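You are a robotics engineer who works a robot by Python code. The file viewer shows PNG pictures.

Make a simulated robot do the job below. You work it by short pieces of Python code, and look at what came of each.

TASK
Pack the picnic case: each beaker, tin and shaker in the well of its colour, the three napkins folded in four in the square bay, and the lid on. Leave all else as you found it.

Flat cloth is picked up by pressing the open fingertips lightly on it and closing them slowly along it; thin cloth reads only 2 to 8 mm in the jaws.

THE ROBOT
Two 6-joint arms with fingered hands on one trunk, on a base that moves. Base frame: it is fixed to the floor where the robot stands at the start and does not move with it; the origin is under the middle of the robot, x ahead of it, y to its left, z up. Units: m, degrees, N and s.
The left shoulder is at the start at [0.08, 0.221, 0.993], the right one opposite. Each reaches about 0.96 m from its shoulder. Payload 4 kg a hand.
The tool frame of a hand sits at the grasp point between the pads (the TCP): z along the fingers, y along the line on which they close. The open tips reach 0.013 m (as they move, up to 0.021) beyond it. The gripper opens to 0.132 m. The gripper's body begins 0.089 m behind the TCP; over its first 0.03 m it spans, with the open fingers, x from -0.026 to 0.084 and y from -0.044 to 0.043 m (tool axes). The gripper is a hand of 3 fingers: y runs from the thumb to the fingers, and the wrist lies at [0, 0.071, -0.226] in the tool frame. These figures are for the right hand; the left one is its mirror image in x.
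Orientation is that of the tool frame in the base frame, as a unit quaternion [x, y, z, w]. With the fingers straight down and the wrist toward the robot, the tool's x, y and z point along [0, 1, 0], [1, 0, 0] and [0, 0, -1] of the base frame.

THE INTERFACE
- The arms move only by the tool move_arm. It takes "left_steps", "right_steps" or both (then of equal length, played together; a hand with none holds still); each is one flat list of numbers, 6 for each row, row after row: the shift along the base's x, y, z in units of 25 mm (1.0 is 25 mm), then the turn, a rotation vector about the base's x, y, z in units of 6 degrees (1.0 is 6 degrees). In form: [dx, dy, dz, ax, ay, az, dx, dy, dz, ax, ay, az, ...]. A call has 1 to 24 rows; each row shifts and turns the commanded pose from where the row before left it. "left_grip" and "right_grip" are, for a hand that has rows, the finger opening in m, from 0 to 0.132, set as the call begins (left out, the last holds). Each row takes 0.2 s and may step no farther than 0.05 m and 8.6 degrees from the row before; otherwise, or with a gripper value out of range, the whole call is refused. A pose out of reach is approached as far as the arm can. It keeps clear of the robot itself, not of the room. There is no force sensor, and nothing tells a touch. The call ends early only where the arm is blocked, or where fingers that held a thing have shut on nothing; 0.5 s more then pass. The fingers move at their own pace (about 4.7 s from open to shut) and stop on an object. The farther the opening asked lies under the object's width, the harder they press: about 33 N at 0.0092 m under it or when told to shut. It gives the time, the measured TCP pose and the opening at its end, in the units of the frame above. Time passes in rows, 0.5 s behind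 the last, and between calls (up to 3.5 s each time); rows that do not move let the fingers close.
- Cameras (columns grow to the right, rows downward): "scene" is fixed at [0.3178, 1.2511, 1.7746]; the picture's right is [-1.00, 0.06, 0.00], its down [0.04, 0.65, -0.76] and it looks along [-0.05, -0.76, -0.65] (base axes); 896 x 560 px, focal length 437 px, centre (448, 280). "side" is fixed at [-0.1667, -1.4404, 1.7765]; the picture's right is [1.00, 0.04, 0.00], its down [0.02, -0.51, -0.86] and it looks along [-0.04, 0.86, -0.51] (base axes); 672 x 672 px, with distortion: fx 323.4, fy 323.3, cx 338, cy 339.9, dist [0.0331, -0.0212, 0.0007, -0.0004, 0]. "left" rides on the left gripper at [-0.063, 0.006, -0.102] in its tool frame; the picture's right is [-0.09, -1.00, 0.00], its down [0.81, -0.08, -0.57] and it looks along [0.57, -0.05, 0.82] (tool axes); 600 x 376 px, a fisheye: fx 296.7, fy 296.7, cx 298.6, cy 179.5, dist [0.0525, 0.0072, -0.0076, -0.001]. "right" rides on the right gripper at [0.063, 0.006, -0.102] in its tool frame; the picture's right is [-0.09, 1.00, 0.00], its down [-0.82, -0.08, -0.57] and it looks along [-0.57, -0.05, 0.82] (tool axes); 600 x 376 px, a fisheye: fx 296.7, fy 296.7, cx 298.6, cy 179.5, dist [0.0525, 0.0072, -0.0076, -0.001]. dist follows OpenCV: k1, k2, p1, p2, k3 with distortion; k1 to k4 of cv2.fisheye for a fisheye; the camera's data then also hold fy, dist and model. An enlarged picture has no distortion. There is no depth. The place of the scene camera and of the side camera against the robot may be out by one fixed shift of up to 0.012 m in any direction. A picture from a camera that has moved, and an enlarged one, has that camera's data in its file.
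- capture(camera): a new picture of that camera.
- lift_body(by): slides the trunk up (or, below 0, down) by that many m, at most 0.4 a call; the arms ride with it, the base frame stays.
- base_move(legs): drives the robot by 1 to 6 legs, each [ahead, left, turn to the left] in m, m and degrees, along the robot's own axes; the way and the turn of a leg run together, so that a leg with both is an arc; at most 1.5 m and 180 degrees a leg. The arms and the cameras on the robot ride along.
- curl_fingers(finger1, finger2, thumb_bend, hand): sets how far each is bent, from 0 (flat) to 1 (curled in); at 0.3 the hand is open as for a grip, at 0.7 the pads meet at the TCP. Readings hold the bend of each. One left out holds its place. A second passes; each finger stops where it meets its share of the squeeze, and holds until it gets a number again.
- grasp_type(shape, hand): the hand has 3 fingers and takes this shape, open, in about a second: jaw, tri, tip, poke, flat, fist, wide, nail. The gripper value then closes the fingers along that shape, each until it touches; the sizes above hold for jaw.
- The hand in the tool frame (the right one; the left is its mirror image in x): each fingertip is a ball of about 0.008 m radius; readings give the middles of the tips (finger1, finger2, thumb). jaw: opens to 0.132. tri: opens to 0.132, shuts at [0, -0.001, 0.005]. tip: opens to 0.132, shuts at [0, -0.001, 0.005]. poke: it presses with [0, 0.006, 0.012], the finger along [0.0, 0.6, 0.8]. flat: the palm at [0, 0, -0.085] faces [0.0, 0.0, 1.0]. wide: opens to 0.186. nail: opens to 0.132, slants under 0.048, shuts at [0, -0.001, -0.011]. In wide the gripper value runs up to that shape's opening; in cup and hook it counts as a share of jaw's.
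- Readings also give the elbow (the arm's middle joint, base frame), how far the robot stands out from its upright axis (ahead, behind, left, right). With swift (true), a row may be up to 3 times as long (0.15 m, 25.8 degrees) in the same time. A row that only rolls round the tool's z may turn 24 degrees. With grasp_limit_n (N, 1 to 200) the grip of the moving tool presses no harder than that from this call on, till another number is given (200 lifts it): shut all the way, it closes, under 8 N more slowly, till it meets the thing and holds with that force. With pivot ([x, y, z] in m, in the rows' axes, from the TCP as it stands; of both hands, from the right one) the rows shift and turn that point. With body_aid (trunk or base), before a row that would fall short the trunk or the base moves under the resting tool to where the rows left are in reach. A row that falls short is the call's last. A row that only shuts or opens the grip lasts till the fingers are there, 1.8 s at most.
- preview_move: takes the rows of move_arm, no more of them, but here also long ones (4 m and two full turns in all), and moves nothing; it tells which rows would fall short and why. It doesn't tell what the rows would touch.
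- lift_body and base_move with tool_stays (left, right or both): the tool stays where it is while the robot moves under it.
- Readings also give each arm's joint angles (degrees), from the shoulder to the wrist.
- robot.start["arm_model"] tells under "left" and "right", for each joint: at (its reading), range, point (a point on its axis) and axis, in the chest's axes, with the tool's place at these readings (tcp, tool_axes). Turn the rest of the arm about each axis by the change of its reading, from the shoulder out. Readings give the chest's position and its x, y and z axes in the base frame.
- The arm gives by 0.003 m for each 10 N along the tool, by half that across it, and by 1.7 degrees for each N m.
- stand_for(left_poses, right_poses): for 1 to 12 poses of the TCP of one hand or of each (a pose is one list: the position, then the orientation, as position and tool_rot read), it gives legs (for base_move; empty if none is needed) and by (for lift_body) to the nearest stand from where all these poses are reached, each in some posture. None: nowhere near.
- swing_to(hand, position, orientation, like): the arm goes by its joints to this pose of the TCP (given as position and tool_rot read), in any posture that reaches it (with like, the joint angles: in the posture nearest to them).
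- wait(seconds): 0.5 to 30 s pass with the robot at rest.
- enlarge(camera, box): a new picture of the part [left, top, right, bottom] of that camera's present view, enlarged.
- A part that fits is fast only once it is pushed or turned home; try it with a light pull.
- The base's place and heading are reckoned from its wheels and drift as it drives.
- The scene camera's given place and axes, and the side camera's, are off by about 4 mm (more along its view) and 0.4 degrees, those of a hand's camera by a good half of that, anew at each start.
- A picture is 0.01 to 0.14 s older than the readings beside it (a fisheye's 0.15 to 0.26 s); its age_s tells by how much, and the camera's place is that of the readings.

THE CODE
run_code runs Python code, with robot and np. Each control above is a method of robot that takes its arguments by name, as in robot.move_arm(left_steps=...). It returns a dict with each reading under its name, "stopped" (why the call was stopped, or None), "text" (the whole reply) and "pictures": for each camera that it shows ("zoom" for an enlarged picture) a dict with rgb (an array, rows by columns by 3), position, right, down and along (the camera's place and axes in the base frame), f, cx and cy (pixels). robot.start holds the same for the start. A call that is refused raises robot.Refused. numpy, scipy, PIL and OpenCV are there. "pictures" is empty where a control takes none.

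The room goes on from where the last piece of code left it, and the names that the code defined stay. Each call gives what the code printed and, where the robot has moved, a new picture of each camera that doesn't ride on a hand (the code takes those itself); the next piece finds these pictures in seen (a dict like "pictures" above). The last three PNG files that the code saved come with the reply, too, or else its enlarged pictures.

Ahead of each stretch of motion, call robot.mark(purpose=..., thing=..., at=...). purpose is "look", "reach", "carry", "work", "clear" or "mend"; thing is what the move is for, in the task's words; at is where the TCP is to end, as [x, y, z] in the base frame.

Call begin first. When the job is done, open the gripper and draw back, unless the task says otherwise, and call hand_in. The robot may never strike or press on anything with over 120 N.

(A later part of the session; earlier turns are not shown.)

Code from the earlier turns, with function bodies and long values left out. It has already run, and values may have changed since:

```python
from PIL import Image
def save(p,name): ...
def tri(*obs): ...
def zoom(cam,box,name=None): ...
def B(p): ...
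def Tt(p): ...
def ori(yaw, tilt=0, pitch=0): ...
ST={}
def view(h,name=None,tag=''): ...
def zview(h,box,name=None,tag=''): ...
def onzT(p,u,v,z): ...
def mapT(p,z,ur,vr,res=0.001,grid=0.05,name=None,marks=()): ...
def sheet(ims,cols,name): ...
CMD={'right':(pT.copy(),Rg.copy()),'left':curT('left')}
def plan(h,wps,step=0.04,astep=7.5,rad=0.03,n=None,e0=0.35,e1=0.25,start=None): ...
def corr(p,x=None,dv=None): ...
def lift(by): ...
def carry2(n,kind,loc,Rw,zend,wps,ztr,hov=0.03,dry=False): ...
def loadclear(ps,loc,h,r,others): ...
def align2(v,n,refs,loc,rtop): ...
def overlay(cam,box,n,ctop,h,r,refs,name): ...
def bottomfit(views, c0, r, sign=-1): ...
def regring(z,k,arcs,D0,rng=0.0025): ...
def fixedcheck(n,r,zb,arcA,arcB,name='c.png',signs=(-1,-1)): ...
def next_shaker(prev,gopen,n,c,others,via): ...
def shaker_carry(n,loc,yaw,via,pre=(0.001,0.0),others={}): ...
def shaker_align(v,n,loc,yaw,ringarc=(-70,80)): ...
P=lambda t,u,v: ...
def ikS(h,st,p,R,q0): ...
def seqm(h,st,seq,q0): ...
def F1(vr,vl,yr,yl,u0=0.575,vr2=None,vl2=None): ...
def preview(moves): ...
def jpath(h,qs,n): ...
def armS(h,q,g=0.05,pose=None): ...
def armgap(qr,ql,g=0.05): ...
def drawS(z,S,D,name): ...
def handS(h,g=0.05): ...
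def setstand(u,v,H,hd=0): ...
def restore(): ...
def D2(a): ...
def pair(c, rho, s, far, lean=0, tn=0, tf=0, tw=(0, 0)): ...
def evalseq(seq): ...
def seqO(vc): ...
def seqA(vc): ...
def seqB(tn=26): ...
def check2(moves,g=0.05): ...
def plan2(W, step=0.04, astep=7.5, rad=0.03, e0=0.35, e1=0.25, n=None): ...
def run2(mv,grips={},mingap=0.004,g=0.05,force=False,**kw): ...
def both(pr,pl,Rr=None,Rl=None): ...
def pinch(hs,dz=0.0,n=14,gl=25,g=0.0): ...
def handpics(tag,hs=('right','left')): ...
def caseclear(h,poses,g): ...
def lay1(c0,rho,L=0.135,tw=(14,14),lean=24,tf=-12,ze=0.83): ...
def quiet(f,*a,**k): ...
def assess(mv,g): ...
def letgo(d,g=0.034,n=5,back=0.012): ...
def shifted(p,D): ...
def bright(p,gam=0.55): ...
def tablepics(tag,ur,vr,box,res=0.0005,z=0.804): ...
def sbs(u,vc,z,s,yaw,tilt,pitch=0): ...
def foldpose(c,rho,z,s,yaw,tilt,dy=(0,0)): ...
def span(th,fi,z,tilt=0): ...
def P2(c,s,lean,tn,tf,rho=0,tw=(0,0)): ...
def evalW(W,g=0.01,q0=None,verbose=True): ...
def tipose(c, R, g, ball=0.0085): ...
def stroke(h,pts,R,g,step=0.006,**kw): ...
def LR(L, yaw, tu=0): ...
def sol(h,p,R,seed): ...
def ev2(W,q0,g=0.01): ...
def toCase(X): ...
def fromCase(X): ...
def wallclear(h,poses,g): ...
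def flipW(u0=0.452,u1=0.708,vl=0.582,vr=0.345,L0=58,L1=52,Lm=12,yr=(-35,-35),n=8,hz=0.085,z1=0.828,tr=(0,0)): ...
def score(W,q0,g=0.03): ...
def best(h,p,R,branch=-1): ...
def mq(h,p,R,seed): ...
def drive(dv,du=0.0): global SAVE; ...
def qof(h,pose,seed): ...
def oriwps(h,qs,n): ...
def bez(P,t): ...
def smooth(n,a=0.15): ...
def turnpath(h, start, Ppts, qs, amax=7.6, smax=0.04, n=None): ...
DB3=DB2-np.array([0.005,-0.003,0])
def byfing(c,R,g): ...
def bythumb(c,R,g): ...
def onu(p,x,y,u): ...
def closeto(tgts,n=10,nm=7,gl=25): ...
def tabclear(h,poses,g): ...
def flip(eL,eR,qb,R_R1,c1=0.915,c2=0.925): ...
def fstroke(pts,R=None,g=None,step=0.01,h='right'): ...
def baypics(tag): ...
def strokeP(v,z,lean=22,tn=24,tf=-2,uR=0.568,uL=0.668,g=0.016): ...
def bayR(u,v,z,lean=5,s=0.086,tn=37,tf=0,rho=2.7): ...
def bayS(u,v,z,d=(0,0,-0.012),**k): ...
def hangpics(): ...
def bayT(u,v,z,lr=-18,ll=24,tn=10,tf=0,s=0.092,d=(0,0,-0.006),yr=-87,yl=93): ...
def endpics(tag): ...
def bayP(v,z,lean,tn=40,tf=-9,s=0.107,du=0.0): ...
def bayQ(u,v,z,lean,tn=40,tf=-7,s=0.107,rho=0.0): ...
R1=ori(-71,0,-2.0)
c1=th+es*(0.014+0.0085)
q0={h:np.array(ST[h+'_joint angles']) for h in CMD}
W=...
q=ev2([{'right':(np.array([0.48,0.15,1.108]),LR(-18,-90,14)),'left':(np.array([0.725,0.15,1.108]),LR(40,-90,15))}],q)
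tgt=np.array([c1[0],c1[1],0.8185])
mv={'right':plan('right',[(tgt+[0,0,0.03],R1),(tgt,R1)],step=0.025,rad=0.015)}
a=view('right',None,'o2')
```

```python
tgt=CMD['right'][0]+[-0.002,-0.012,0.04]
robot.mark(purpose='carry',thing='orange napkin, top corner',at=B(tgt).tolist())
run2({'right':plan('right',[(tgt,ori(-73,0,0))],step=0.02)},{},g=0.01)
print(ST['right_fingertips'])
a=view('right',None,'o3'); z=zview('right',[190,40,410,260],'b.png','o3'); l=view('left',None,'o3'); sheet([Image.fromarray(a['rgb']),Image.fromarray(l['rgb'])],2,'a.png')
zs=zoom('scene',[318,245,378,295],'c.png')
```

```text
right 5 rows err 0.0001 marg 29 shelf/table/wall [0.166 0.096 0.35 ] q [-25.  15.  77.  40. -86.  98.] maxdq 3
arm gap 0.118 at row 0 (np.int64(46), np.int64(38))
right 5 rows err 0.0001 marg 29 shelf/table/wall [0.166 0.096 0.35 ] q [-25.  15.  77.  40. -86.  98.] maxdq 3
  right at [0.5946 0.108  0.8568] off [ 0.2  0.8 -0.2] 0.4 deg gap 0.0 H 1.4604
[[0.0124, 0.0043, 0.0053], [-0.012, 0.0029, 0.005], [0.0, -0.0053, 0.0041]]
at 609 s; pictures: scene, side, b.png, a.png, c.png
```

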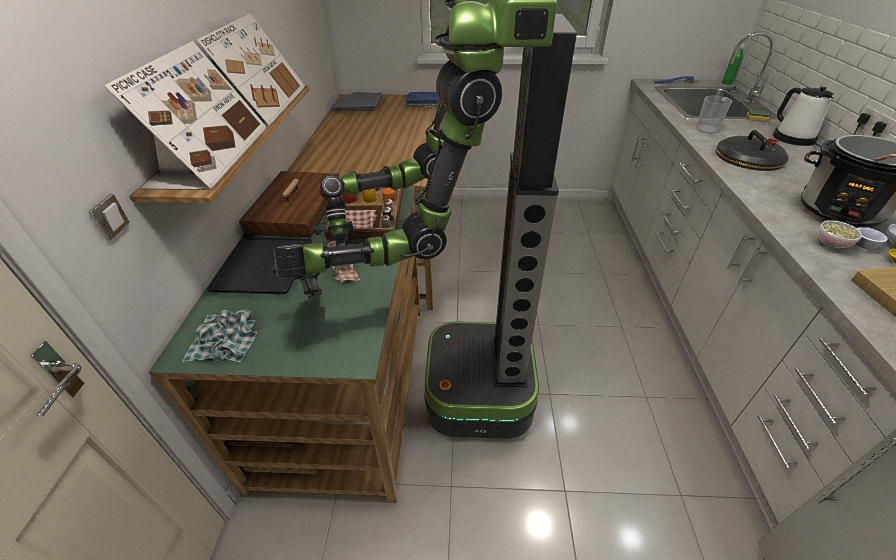

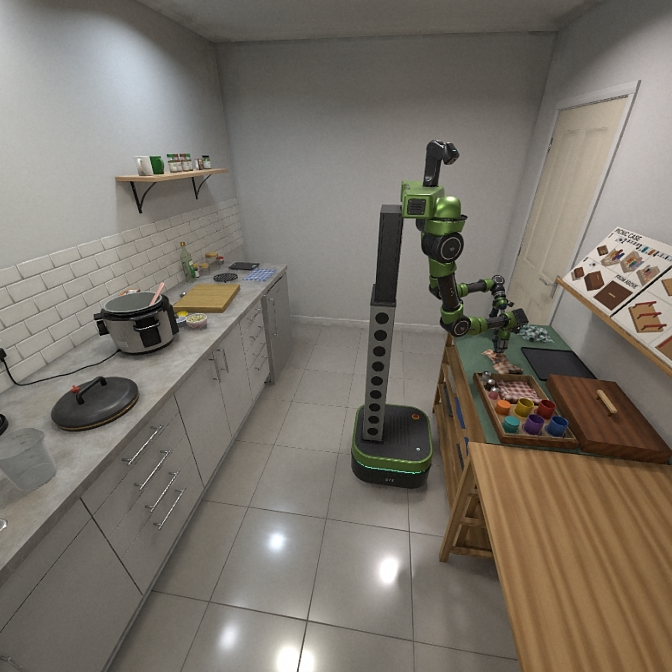

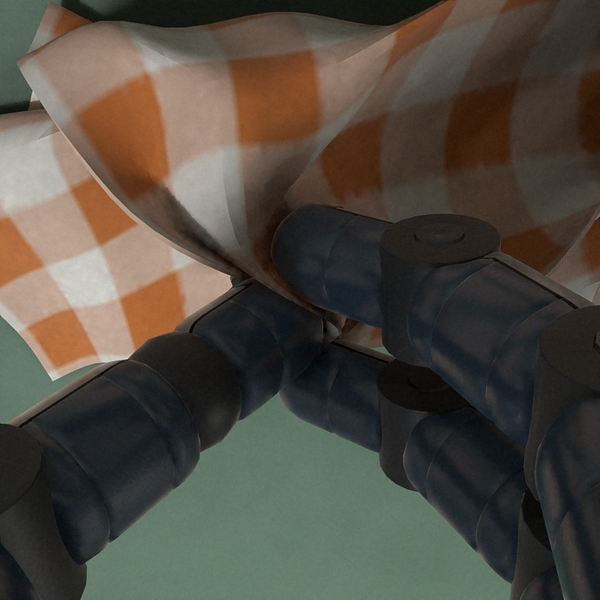

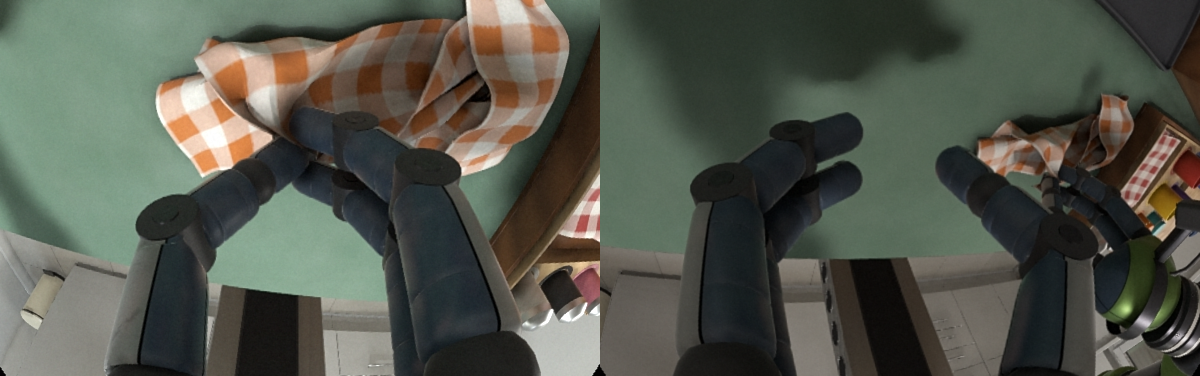

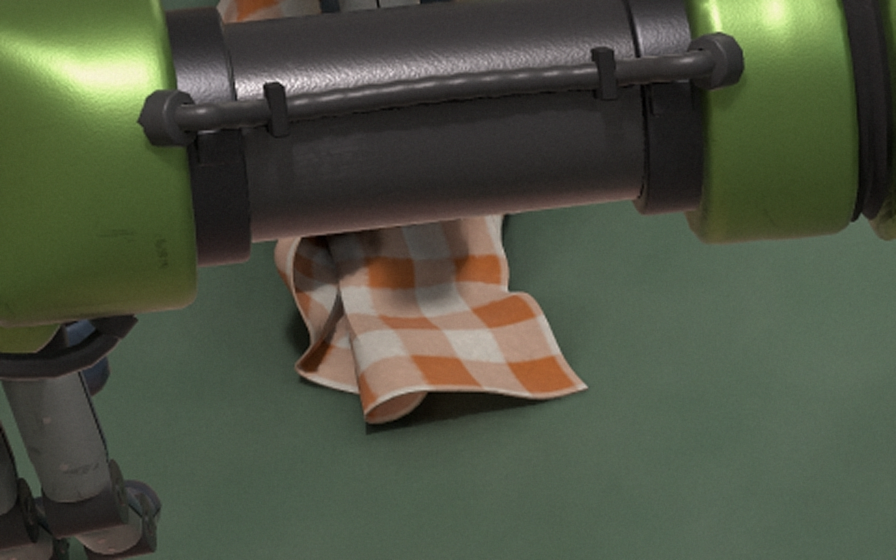

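```python
pr=np.array([0.585,0.055,0.868]); pl=np.array([0.578,0.158,0.862])
mv=plan2([{'right':(pr,LR(-20,-80,6)),'left':(pl,LR(4,112,0))}],step=0.03)
q0={h:np.array(ST[h+'_joint angles']) for h in CMD}
ev2([{'right':(pr,LR(-20,-80,6)),'left':(pl,LR(4,112,0))},{'right':(pr,LR(-20,-80,6)),'left':(np.array([0.578,0.15,0.814]),LR(0,112,0))}],q0,g=0.028)
gp,Q=check2(mv,0.028)
```

```text
r e0.000 m32 [-11, 3, 88, 59, -83, 85] c[0.23, 0.13, 0.37] l e0.000 m38 [-6, -1, 97, 40, -77, 116] c[0.25, 0.13, 0.37] gap 0.014 37 39
r e0.000 m32 [-11, 3, 88, 59, -83, 85] c[0.23, 0.13, 0.37] l e0.000 m45 [-10, 0, 89, 36, -69, 114] c[0.26, 0.09, 0.37] gap 0.008 30 39
right 8 rows err 0.0001 marg 29 shelf/table/wall [0.171 0.13  0.351] q [-11.   3.  89.  59. -83.  85.] maxdq 3
left 8 rows err 0.0000 marg 15 shelf/table/wall [0.207 0.134 0.321] q [ -6.  -1.  97.  40. -77. 116.] maxdq 5
arm gap 0.014 at row 7 (np.int64(37), np.int64(39))
at 609 s; pictures: none, as the robot has not moved
```

```python
pr=np.array([0.585,0.045,0.866]); RR=LR(-25,-80,6)
ev2([{'right':(pr,RR),'left':(pl,LR(4,112,0))},{'right':(pr,RR),'left':(np.array([0.578,0.15,0.814]),LR(0,112,0))}],q0,g=0.028)
mv=plan2([{'right':(pr,RR),'left':(pl,LR(4,112,0))}],step=0.03)
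robot.mark(purpose='reach',thing='orange napkin, lower corner',at=B(pl).tolist())
run2(mv,{'left':0.028},g=0.028)
a=view('right',None,'o4'); l=view('left',None,'o4'); sheet([Image.fromarray(a['rgb']),Image.fromarray(l['rgb'])],2,'a.png')
zl=zview('left',[190,20,410,240],'b.png','o4')
zs=zoom('scene',[318,245,378,295],'c.png')
```

```text
r e0.000 m30 [-7, 2, 86, 64, -84, 80] c[0.24, 0.13, 0.37] l e0.000 m38 [-6, -1, 97, 40, -77, 116] c[0.25, 0.13, 0.37] gap 0.026 36 39
r e0.000 m30 [-7, 2, 86, 64, -84, 80] c[0.24, 0.13, 0.37] l e0.000 m45 [-10, 0, 89, 36, -69, 114] c[0.26, 0.09, 0.37] gap 0.018 30 39
right 8 rows err 0.0000 marg 29 shelf/table/wall [0.171 0.127 0.351] q [ -7.   2.  86.  64. -84.  80.] maxdq 4
left 8 rows err 0.0000 marg 15 shelf/table/wall [0.207 0.134 0.321] q [ -6.  -1.  97.  40. -77. 116.] maxdq 5
arm gap 0.026 at row 7 (np.int64(36), np.int64(39))
right 8 rows err 0.0000 marg 29 shelf/table/wall [0.171 0.127 0.351] q [ -7.   2.  86.  64. -84.  80.] maxdq 4
left 8 rows err 0.0000 marg 15 shelf/table/wall [0.207 0.134 0.321] q [ -6.  -1.  97.  40. -77. 116.] maxdq 5
  right at [0.5849 0.0456 0.8661] off [-0.1  0.6  0.1] 0.4 deg gap 0.0 H 1.4604
  left at [0.5775 0.1593 0.8624] off [-0.5  1.3  0.4] 0.4 deg gap 0.0293 H 1.4604
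at 612 s; pictures: scene, side, a.png, b.png, c.png
```

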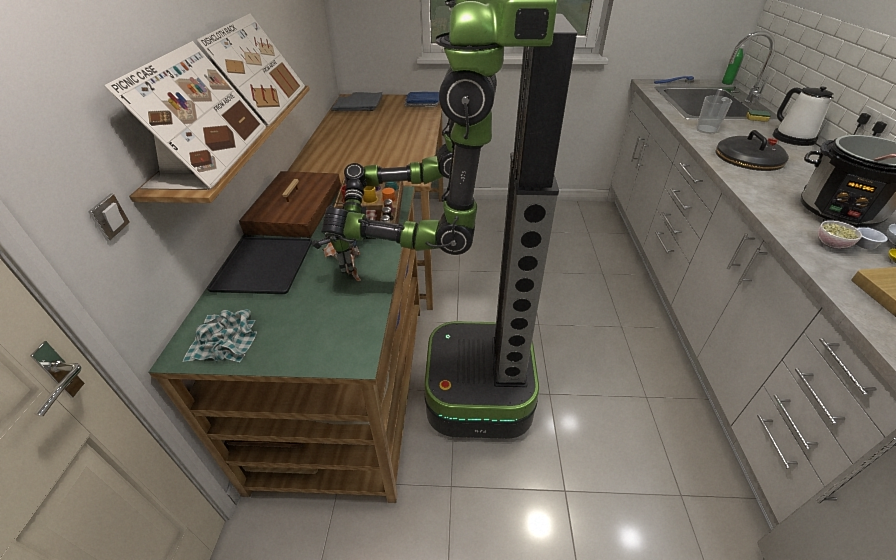

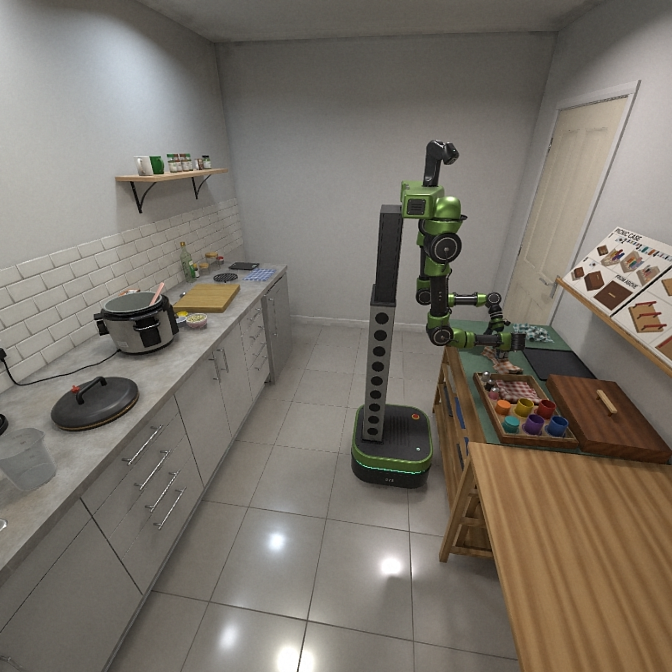

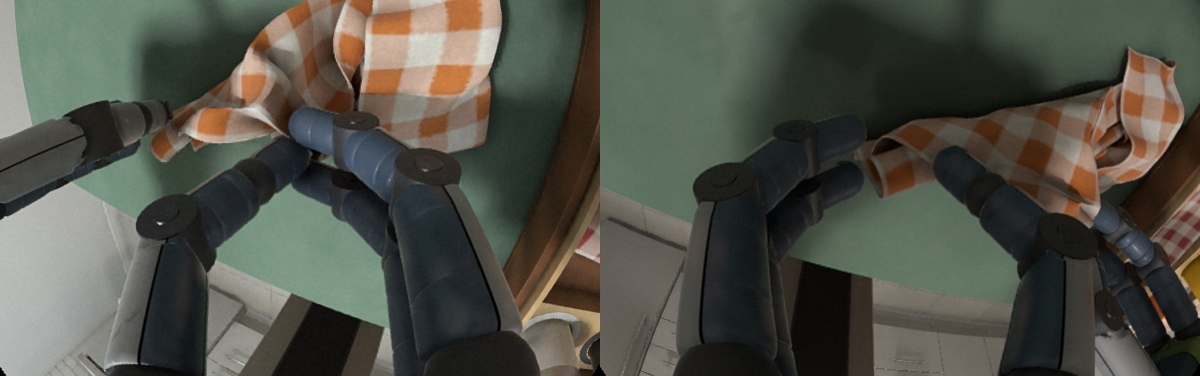

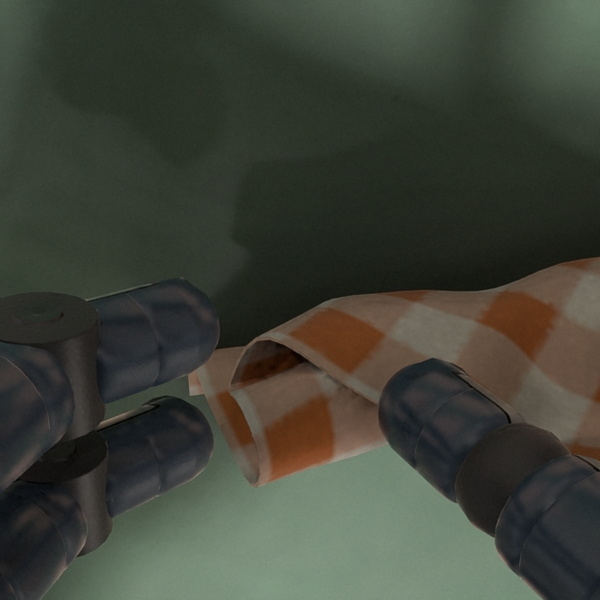

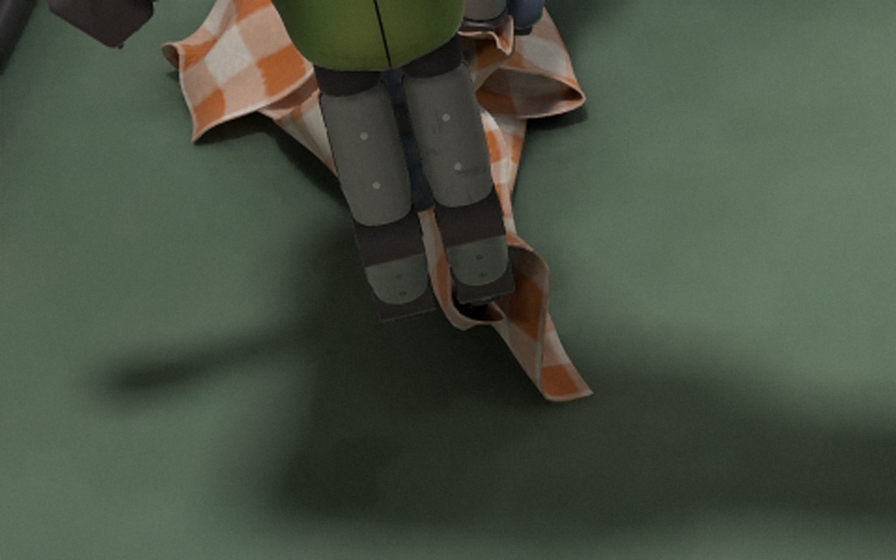

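```python
zr=zview('right',[135,60,255,180],None,'o4'); zl2=zview('left',[245,110,345,210],None,'o4')
sheet([Image.fromarray(zr['rgb']),Image.fromarray(zl2['rgb'])],2,'a.png')
zs2=zoom('scene',[342,262,372,286],'b.png')
zd=zoom('side',[470,335,530,385],'c.png')
```

```text
at 612 s; pictures: a.png, b.png, c.png
```

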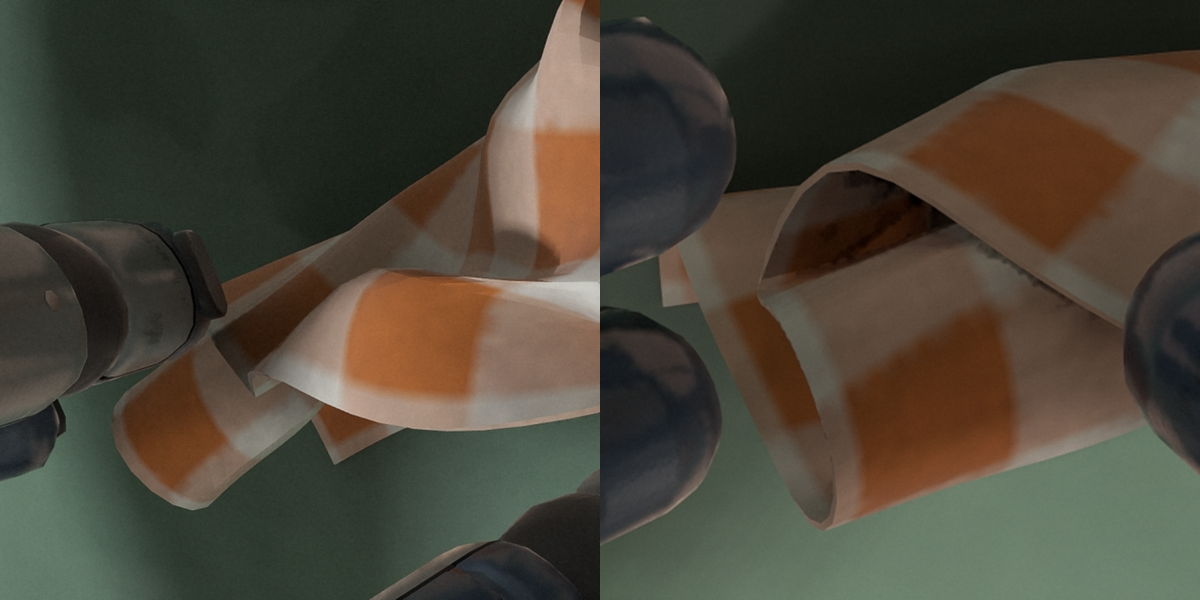

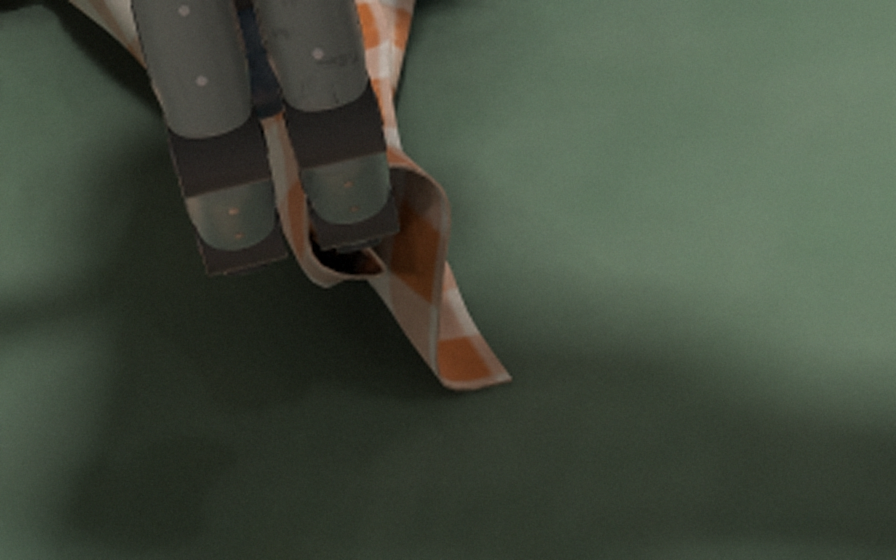

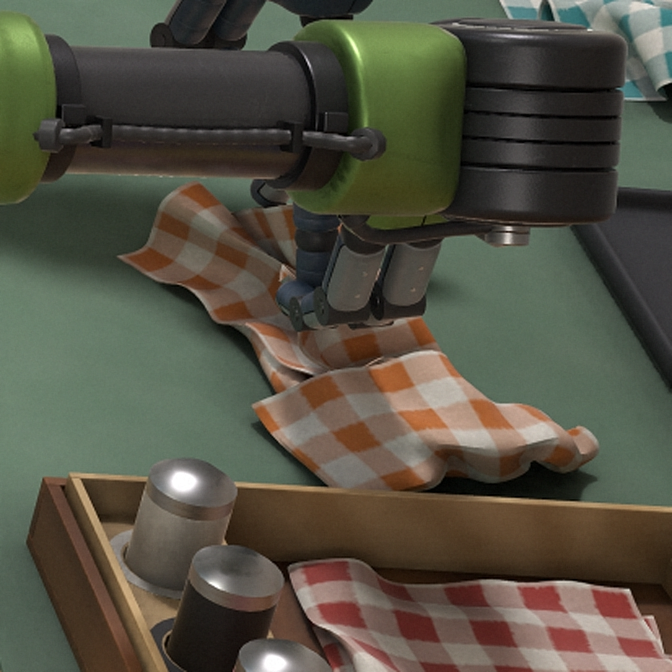

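```python
zrc=corr(zr); zlc=corr(zl2); zsc=shifted(zs2,DB3)
def T3(nm,*obs):
    X,res=tri(*obs); print(nm,Tt(X).round(4),res); return Tt(X)
C2=T3('C2',(zrc,334,463),(zlc,64,305),(zsc,511,379))
T3('C2 rl',(zrc,334,463),(zlc,64,305))
T3('top',(zrc,195,508),(zlc,223,528))
T3('kink',(zrc,256,392),(zlc,160,295))
# follow the edge: intersect left-camera rays with scene-camera edge curve
def curve3(pa,A,pb,Bc):
    Bc=np.array(Bc,float); t=np.linspace(0,len(Bc)-1,300); Bd=np.c_[np.interp(t,range(len(Bc)),Bc[:,0]),np.interp(t,range(len(Bc)),Bc[:,1])]
    for a in A:
        r=[tri((pa,*a),(pb,*b)) for b in Bd]; e=np.array([x[1][0] for x in r])
        ks=[k for k in range(len(e)) if e[k]<=e[max(0,k-8):k+9].min() and e[k]<0.002]
        print(a,[(Tt(r[k][0]).round(3).tolist(),Bd[k].round().tolist(),e[k]) for k in ks[::3]])
Es=[(511,379),(470,388),(443,384),(436,340),(440,280),(448,220),(440,190),(415,170),(392,168)]
curve3(zlc,[(62,255),(85,250),(130,360),(180,470),(223,528),(235,470),(215,380)],zsc,Es)
```

```text
C2 [0.5362 0.1629 0.8031] [0.0024, 0.0017, 0.0012]
C2 rl [0.5361 0.1635 0.8021] [0.0019, 0.0019]
top [0.5477 0.151  0.8452] [0.0021, 0.0021]
kink [0.5557 0.16   0.8225] [0.0036, 0.0036]
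(62, 255) [([0.541, 0.166, 0.805], [478.0, 386.0], np.float64(0.0))]
(85, 250) [([0.542, 0.164, 0.803], [479.0, 386.0], np.float64(0.0))]
(130, 360) [([0.547, 0.161, 0.829], [440.0, 284.0], np.float64(0.0))]
(180, 470) [([0.546, 0.155, 0.84], [447.0, 225.0], np.float64(0.0))]
(223, 528) [([0.549, 0.153, 0.85], [426.0, 179.0], np.float64(0.0)), ([0.549, 0.153, 0.851], [424.0, 177.0], np.float64(0.0)), ([0.55, 0.153, 0.851], [422.0, 176.0], np.float64(0.0)), ([0.552, 0.154, 0.854], [410.0, 170.0], np.float64(0.0))]
(235, 470) [([0.547, 0.15, 0.839], [446.0, 214.0], np.float64(0.0)), ([0.556, 0.154, 0.853], [392.0, 168.0], np.float64(0.0011))]
(215, 380) [([0.549, 0.153, 0.828], [443.0, 260.0], np.float64(0.0001))]
at 612 s; pictures: none, as the robot has not moved
```

```python
pr=np.array([0.715,0.085,0.862]); RR=LR(-22,-80,12); pl=np.array([0.562,0.16,0.878])
W=[{'right':(np.array([0.66,0.06,0.868]),LR(-24,-80,9)),'left':(np.array([0.568,0.16,0.876]),LR(4,110,0))},{'right':(pr,RR),'left':(pl,LR(4,110,0))}]
mv=plan2(W,step=0.025)
robot.mark(purpose='work',thing='orange napkin, open it out',at=B(pr).tolist())
run2(mv,{},g=0.028)
a=view('right',None,'o5'); l=view('left',None,'o5'); sheet([Image.fromarray(a['rgb']),Image.fromarray(l['rgb'])],2,'a.png')
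zl=zview('left',[190,20,410,240],'b.png','o5')
zs=zoom('scene',[310,235,380,295],'c.png')
```

```text
right 8 rows err 0.0000 marg 31 shelf/table/wall [0.141 0.123 0.252] q [-11.  22.  61.  62. -73.  73.] maxdq 5
left 8 rows err 0.0000 marg 35 shelf/table/wall [0.252 0.136 0.373] q [ -6.  -3. 102.  40. -80. 116.] maxdq 1
arm gap 0.018 at row 1 (np.int64(38), np.int64(39))
right 8 rows err 0.0000 marg 31 shelf/table/wall [0.141 0.123 0.252] q [-11.  22.  61.  62. -73.  73.] maxdq 5
left 8 rows err 0.0000 marg 35 shelf/table/wall [0.252 0.136 0.373] q [ -6.  -3. 102.  40. -80. 116.] maxdq 1
  right at [0.7156 0.086  0.8619] off [ 0.6  1.  -0.1] 0.2 deg gap 0.0 H 1.4604
  left at [0.562  0.1614 0.8776] off [ 0.   1.4 -0.4] 0.3 deg gap 0.0293 H 1.4604
at 614 s; pictures: scene, side, a.png, b.png, c.png
```

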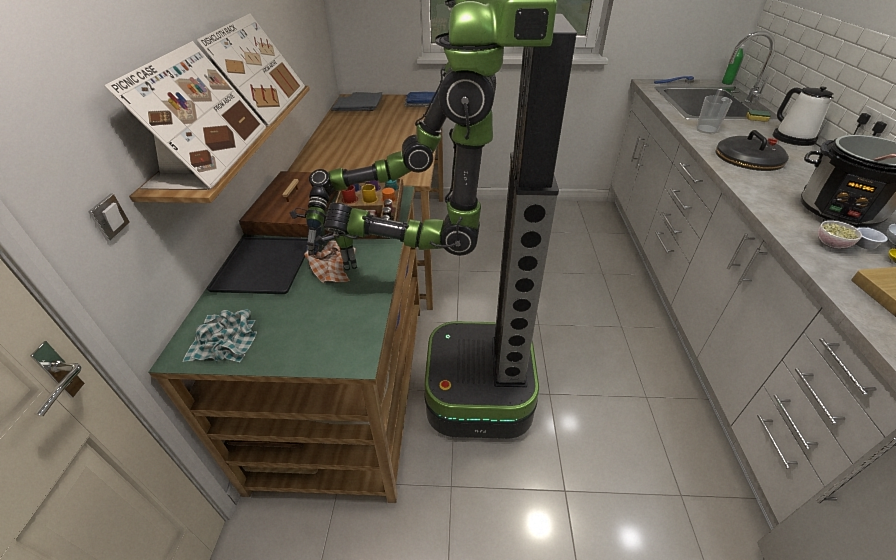

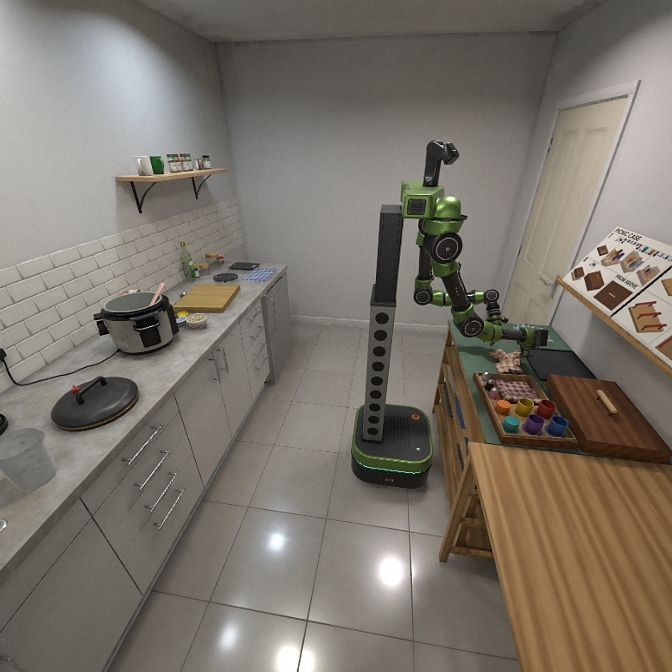

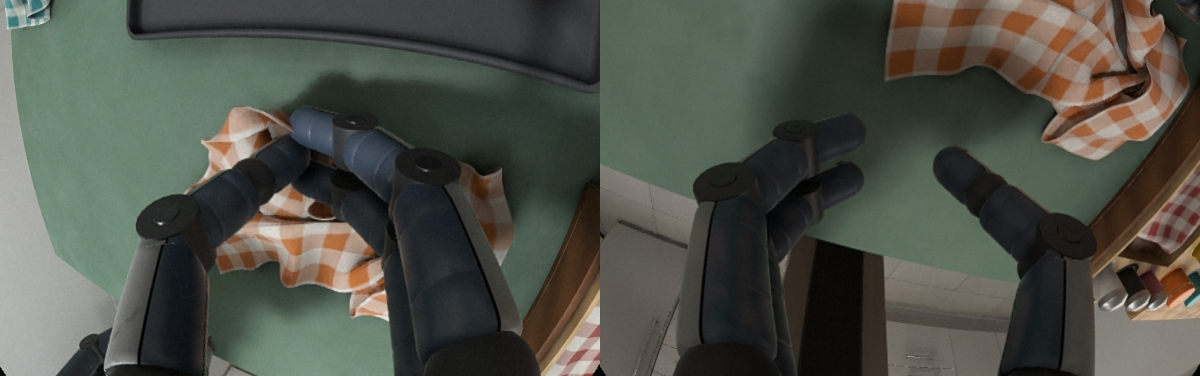

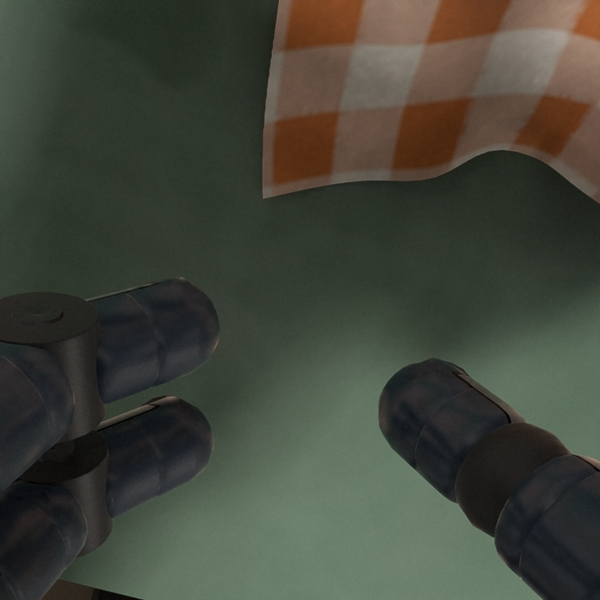

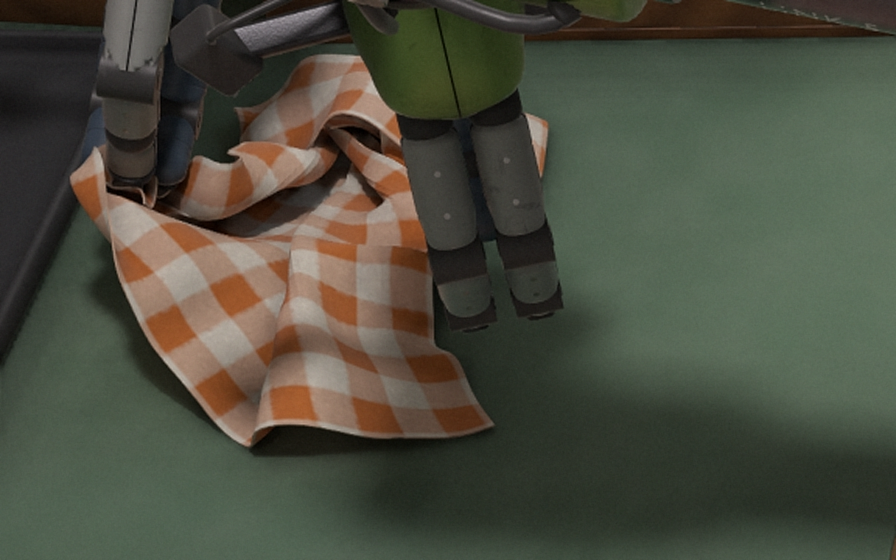

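```python
zlc=corr(zl); zsc=shifted(zs,DB3)
C2=T3('C2',(zlc,263,198),(zsc,494,426))
for nm,px in (('C2',(263,198)),('end edge',(266,100)),('end edge2',(277,0)),('side',(345,183)),('side2',(420,180))): print(nm,onzT(zlc,*px,0.802).round(4))
m=mapT(corr(l),0.803,(0.54,0.70),(0.05,0.22),res=0.00025,grid=0.02,name='a.png')
```

```text
C2 [0.5711 0.169  0.8065] [0.0002, 0.0002]
C2 [0.5697 0.1682 0.802 ]
end edge [0.5902 0.1765 0.802 ]
end edge2 [0.6089 0.1822 0.802 ]
side [0.5812 0.1514 0.802 ]
side2 [0.5894 0.1349 0.802 ]
at 614 s; pictures: a.png
```

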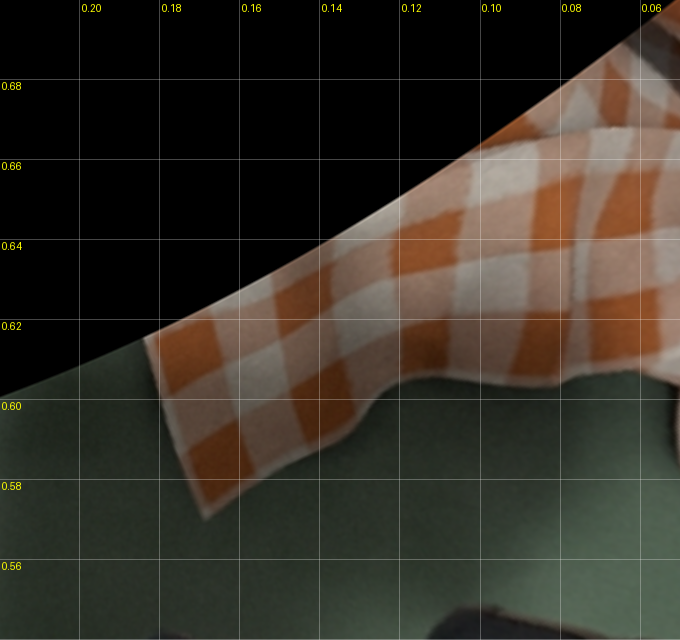

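```python
R2=ori(113,0,-0.5); tgt=np.array([0.6015,0.1455,0.8133])
robot.mark(purpose='reach',thing='orange napkin, lower corner',at=B(tgt).tolist())
mv={'left':plan('left',[(tgt+[-0.003,0.002,0.028],R2),(tgt,R2)],step=0.025,rad=0.015)}
run2(mv,{},g=0.028)
print(ST['left_fingertips'])
l=view('left','a.png','o6'); zl=zview('left',[190,40,410,260],'b.png','o6')
```

```text
left 6 rows err 0.0001 marg 36 shelf/table/wall [0.239 0.085 0.349] q [-10.   3.  85.  35. -68. 115.] maxdq 5
arm gap 0.042 at row 5 (np.int64(39), np.int64(56))
left 6 rows err 0.0001 marg 36 shelf/table/wall [0.239 0.085 0.349] q [-10.   3.  85.  35. -68. 115.] maxdq 5
  left at [0.601  0.1471 0.8144] off [-0.5  1.6  1.1] 0.2 deg gap 0.0295 H 1.4605
[[-0.0118, 0.0215, 0.0055], [0.0123, 0.0217, 0.0046], [0.0001, -0.0224, 0.0038]]
at 616 s; pictures: scene, side, a.png, b.png
```

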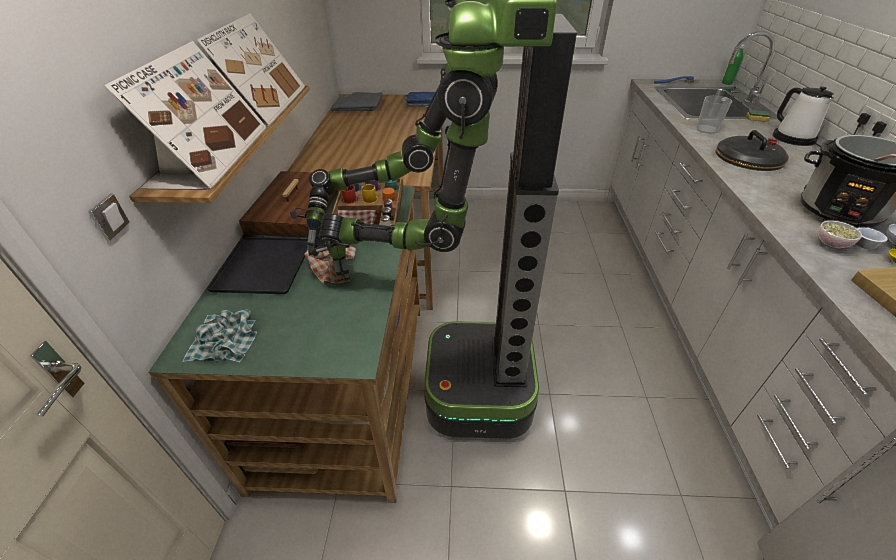

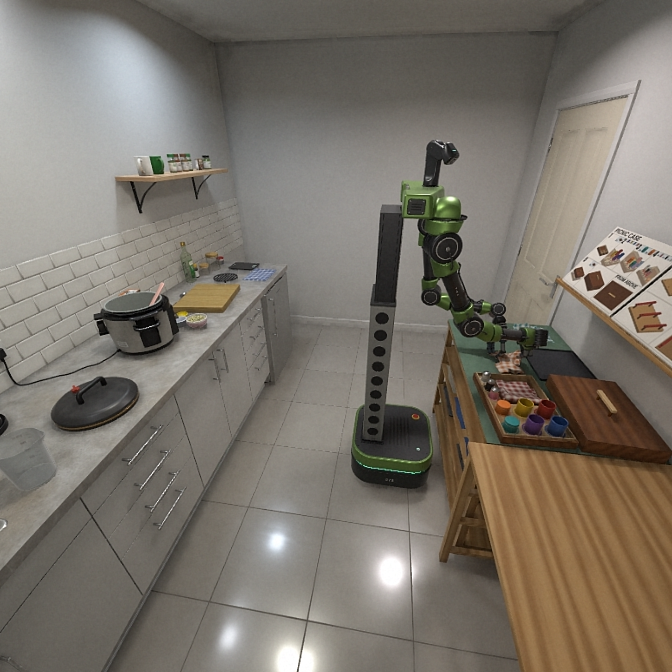

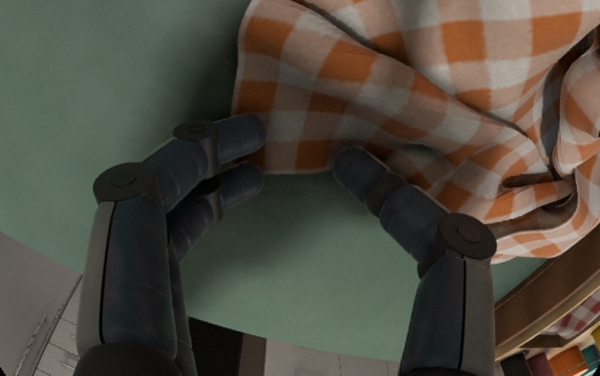

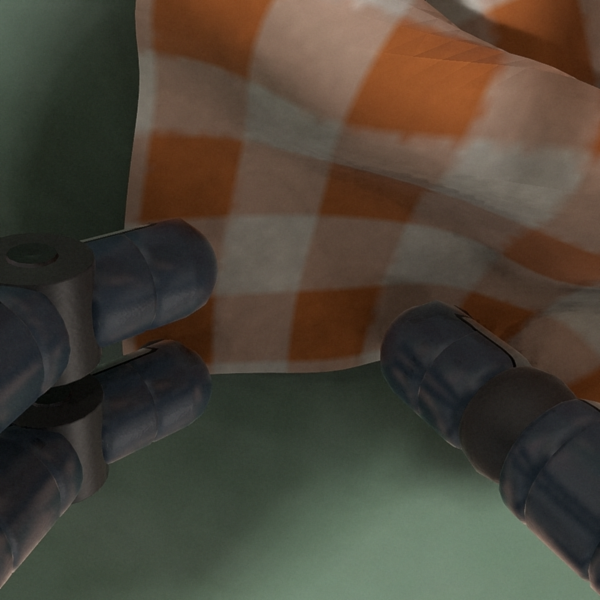

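```python
pinch(['left'],dz=-0.0004,n=9)
zl0=zview('left',[190,40,410,260],None,'o7')
tgt=CMD['left'][0]+[0.002,0.012,0.035]
robot.mark(purpose='carry',thing='orange napkin',at=B(tgt).tolist())
run2({'left':plan('left',[(tgt,LR(3,105,5))],step=0.02)},{},g=0.01)
l=view('left','a.png','o7'); zl=zview('left',[190,40,410,260],None,'o7'); sheet([Image.fromarray(zl0['rgb']),Image.fromarray(zl['rgb'])],2,'b.png')
zs=zoom('scene',[300,230,380,295],'c.png')
```

```text
left gap 0.0011 [[-0.0112, 0.0056, 0.0033], [0.0126, 0.0092, 0.0021], [0.0002, 0.0057, -0.0021]] [0.6011 0.1475 0.8128] off [-0.4  2.  -0.1]
left 4 rows err 0.0000 marg 40 shelf/table/wall [0.241 0.093 0.35 ] q [ -6.   1.  92.  41. -75. 105.] maxdq 4
arm gap 0.050 at row 0 (np.int64(39), np.int64(55))
left 4 rows err 0.0000 marg 40 shelf/table/wall [0.241 0.093 0.35 ] q [ -6.   1.  92.  41. -75. 105.] maxdq 4
  left at [0.6034 0.1591 0.8474] off [-0.1  1.6 -0.5] 0.2 deg gap 0.0002 H 1.4604
at 621 s; pictures: scene, side, a.png, b.png, c.png
```

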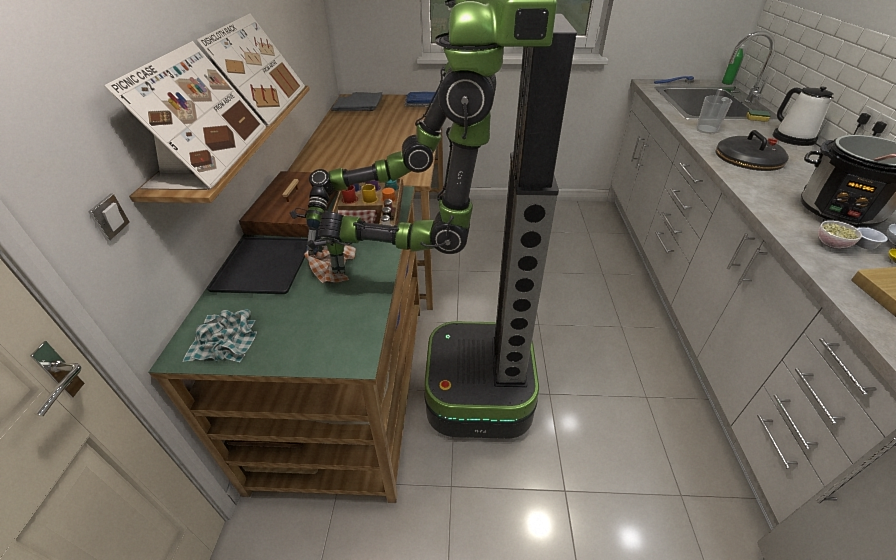

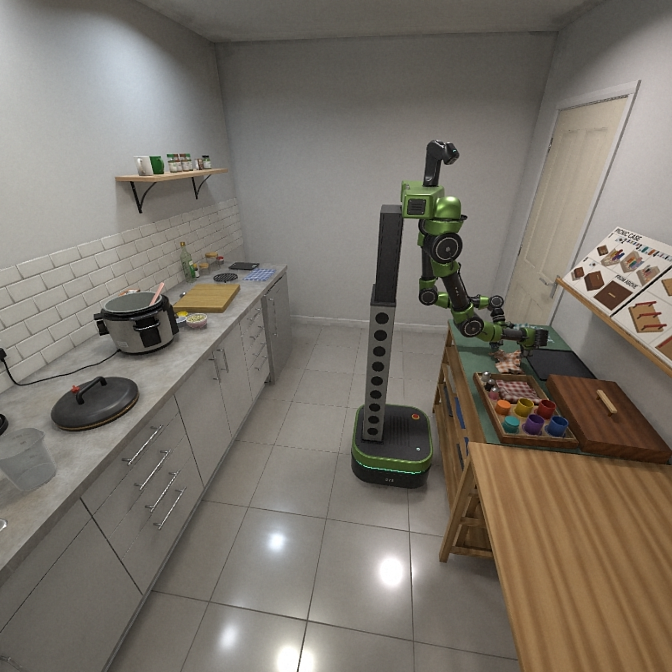

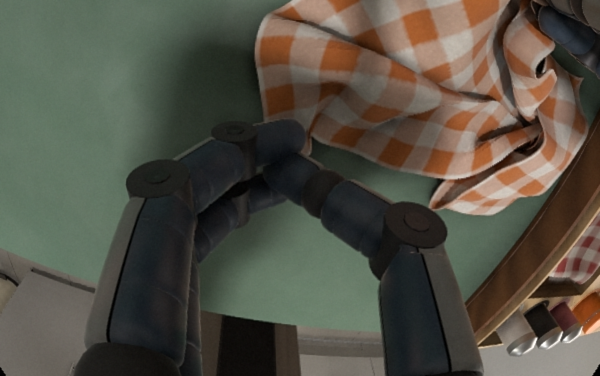

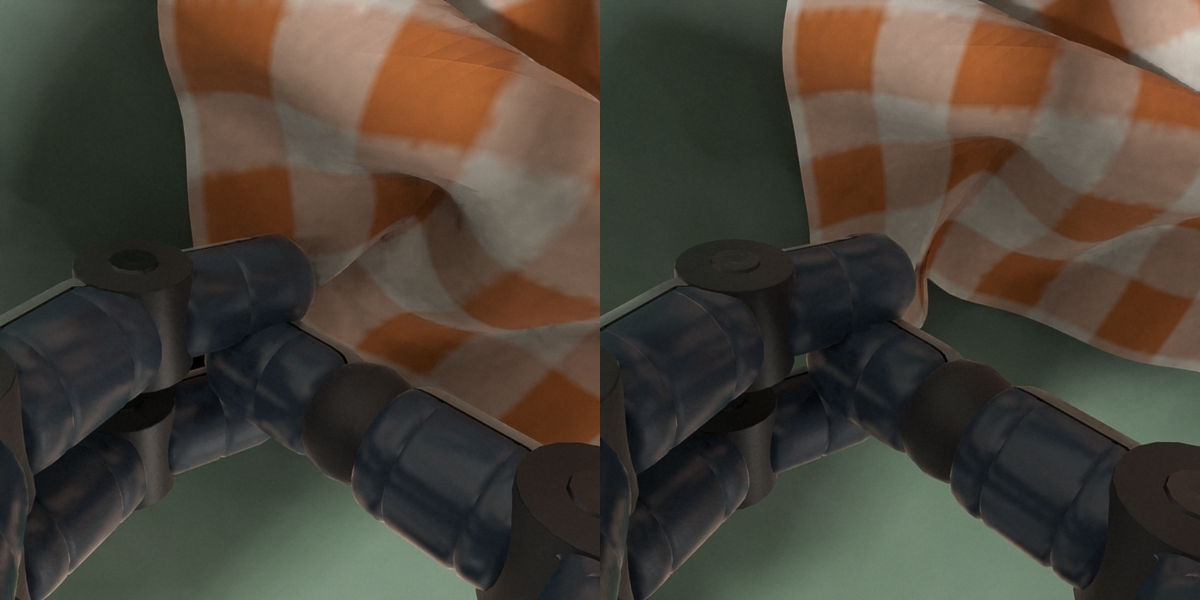

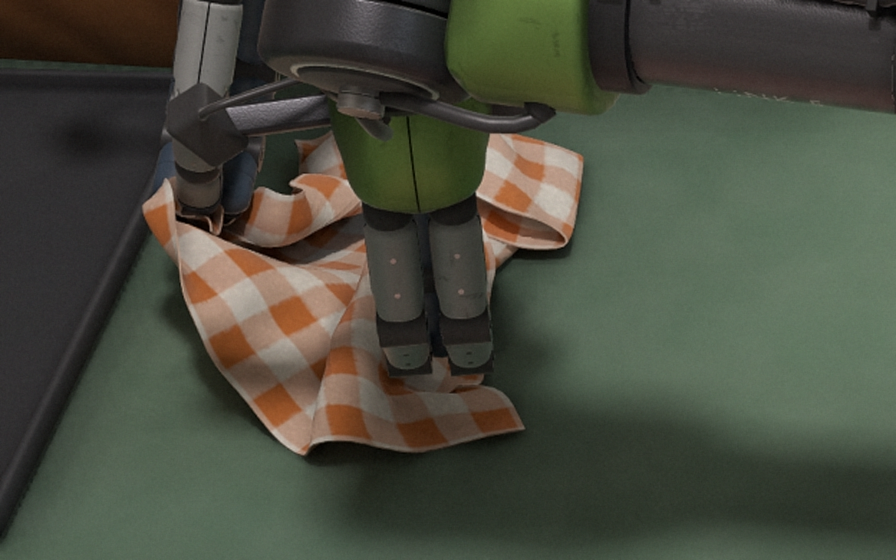

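```python
zsc=shifted(zs,DB3)
print(onzT(zsc,524,429,0.805), onzT(zsc,420,451,0.803))
m1=mapT(corr(l),0.803,(0.54,0.70),(0.05,0.22),res=0.00028,grid=0.02,name='a.png')
m2=mapT(zsc,0.804,(0.54,0.70),(0.05,0.22),res=0.00028,grid=0.02,name='b.png')
r_=view('right','c.png','o7')
```

```text
[0.5765 0.1632 0.805 ] [0.6153 0.1756 0.803 ]
at 621 s; pictures: a.png, b.png, c.png
```

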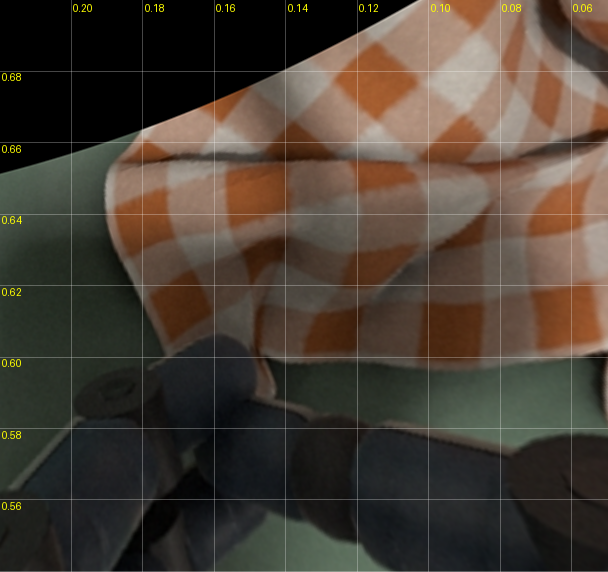

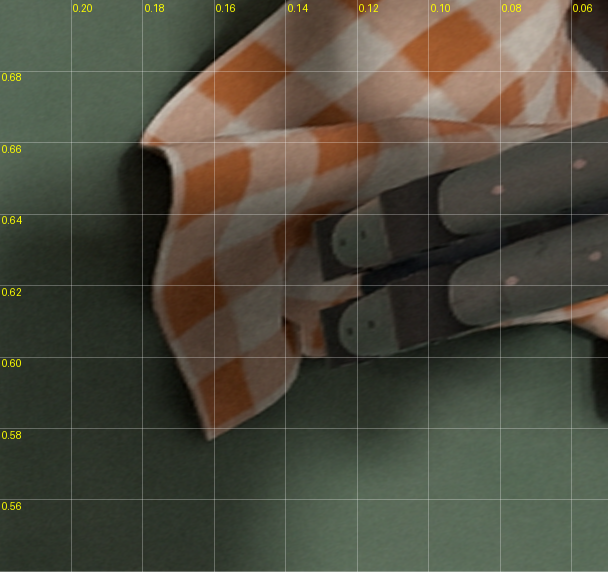

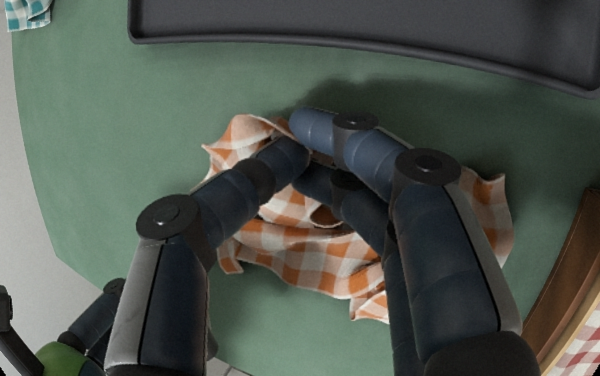

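```python
R2=ori(109,0,-2.0); tgt=np.array([0.612,0.1445,0.8133])
robot.mark(purpose='mend',thing='orange napkin, lower corner',at=B(tgt).tolist())
ps=plan('left',[(tgt+[-0.002,0.002,0.024],R2),(tgt,R2)],step=0.012,rad=0.012)
run2({'left':ps},{'left':0.03},g=0.03)
print(ST['left_fingertips'])
l=view('left','a.png','o8'); zl=zview('left',[190,40,410,260],'b.png','o8')
```

```text
left 6 rows err 0.0001 marg 40 shelf/table/wall [0.222 0.085 0.335] q [-10.   6.  82.  35. -71. 112.] maxdq 5
arm gap 0.030 at row 5 (np.int64(39), np.int64(52))
left 6 rows err 0.0001 marg 40 shelf/table/wall [0.222 0.085 0.335] q [-10.   6.  82.  35. -71. 112.] maxdq 5
  left at [0.612  0.1452 0.8154] off [-0.   0.7  2.1] 0.2 deg gap 0.0286 H 1.4605
[[-0.0116, 0.0227, 0.0061], [0.0121, 0.0235, 0.0062], [0.001, -0.023, 0.0038]]
at 623 s; pictures: scene, side, a.png, b.png
```

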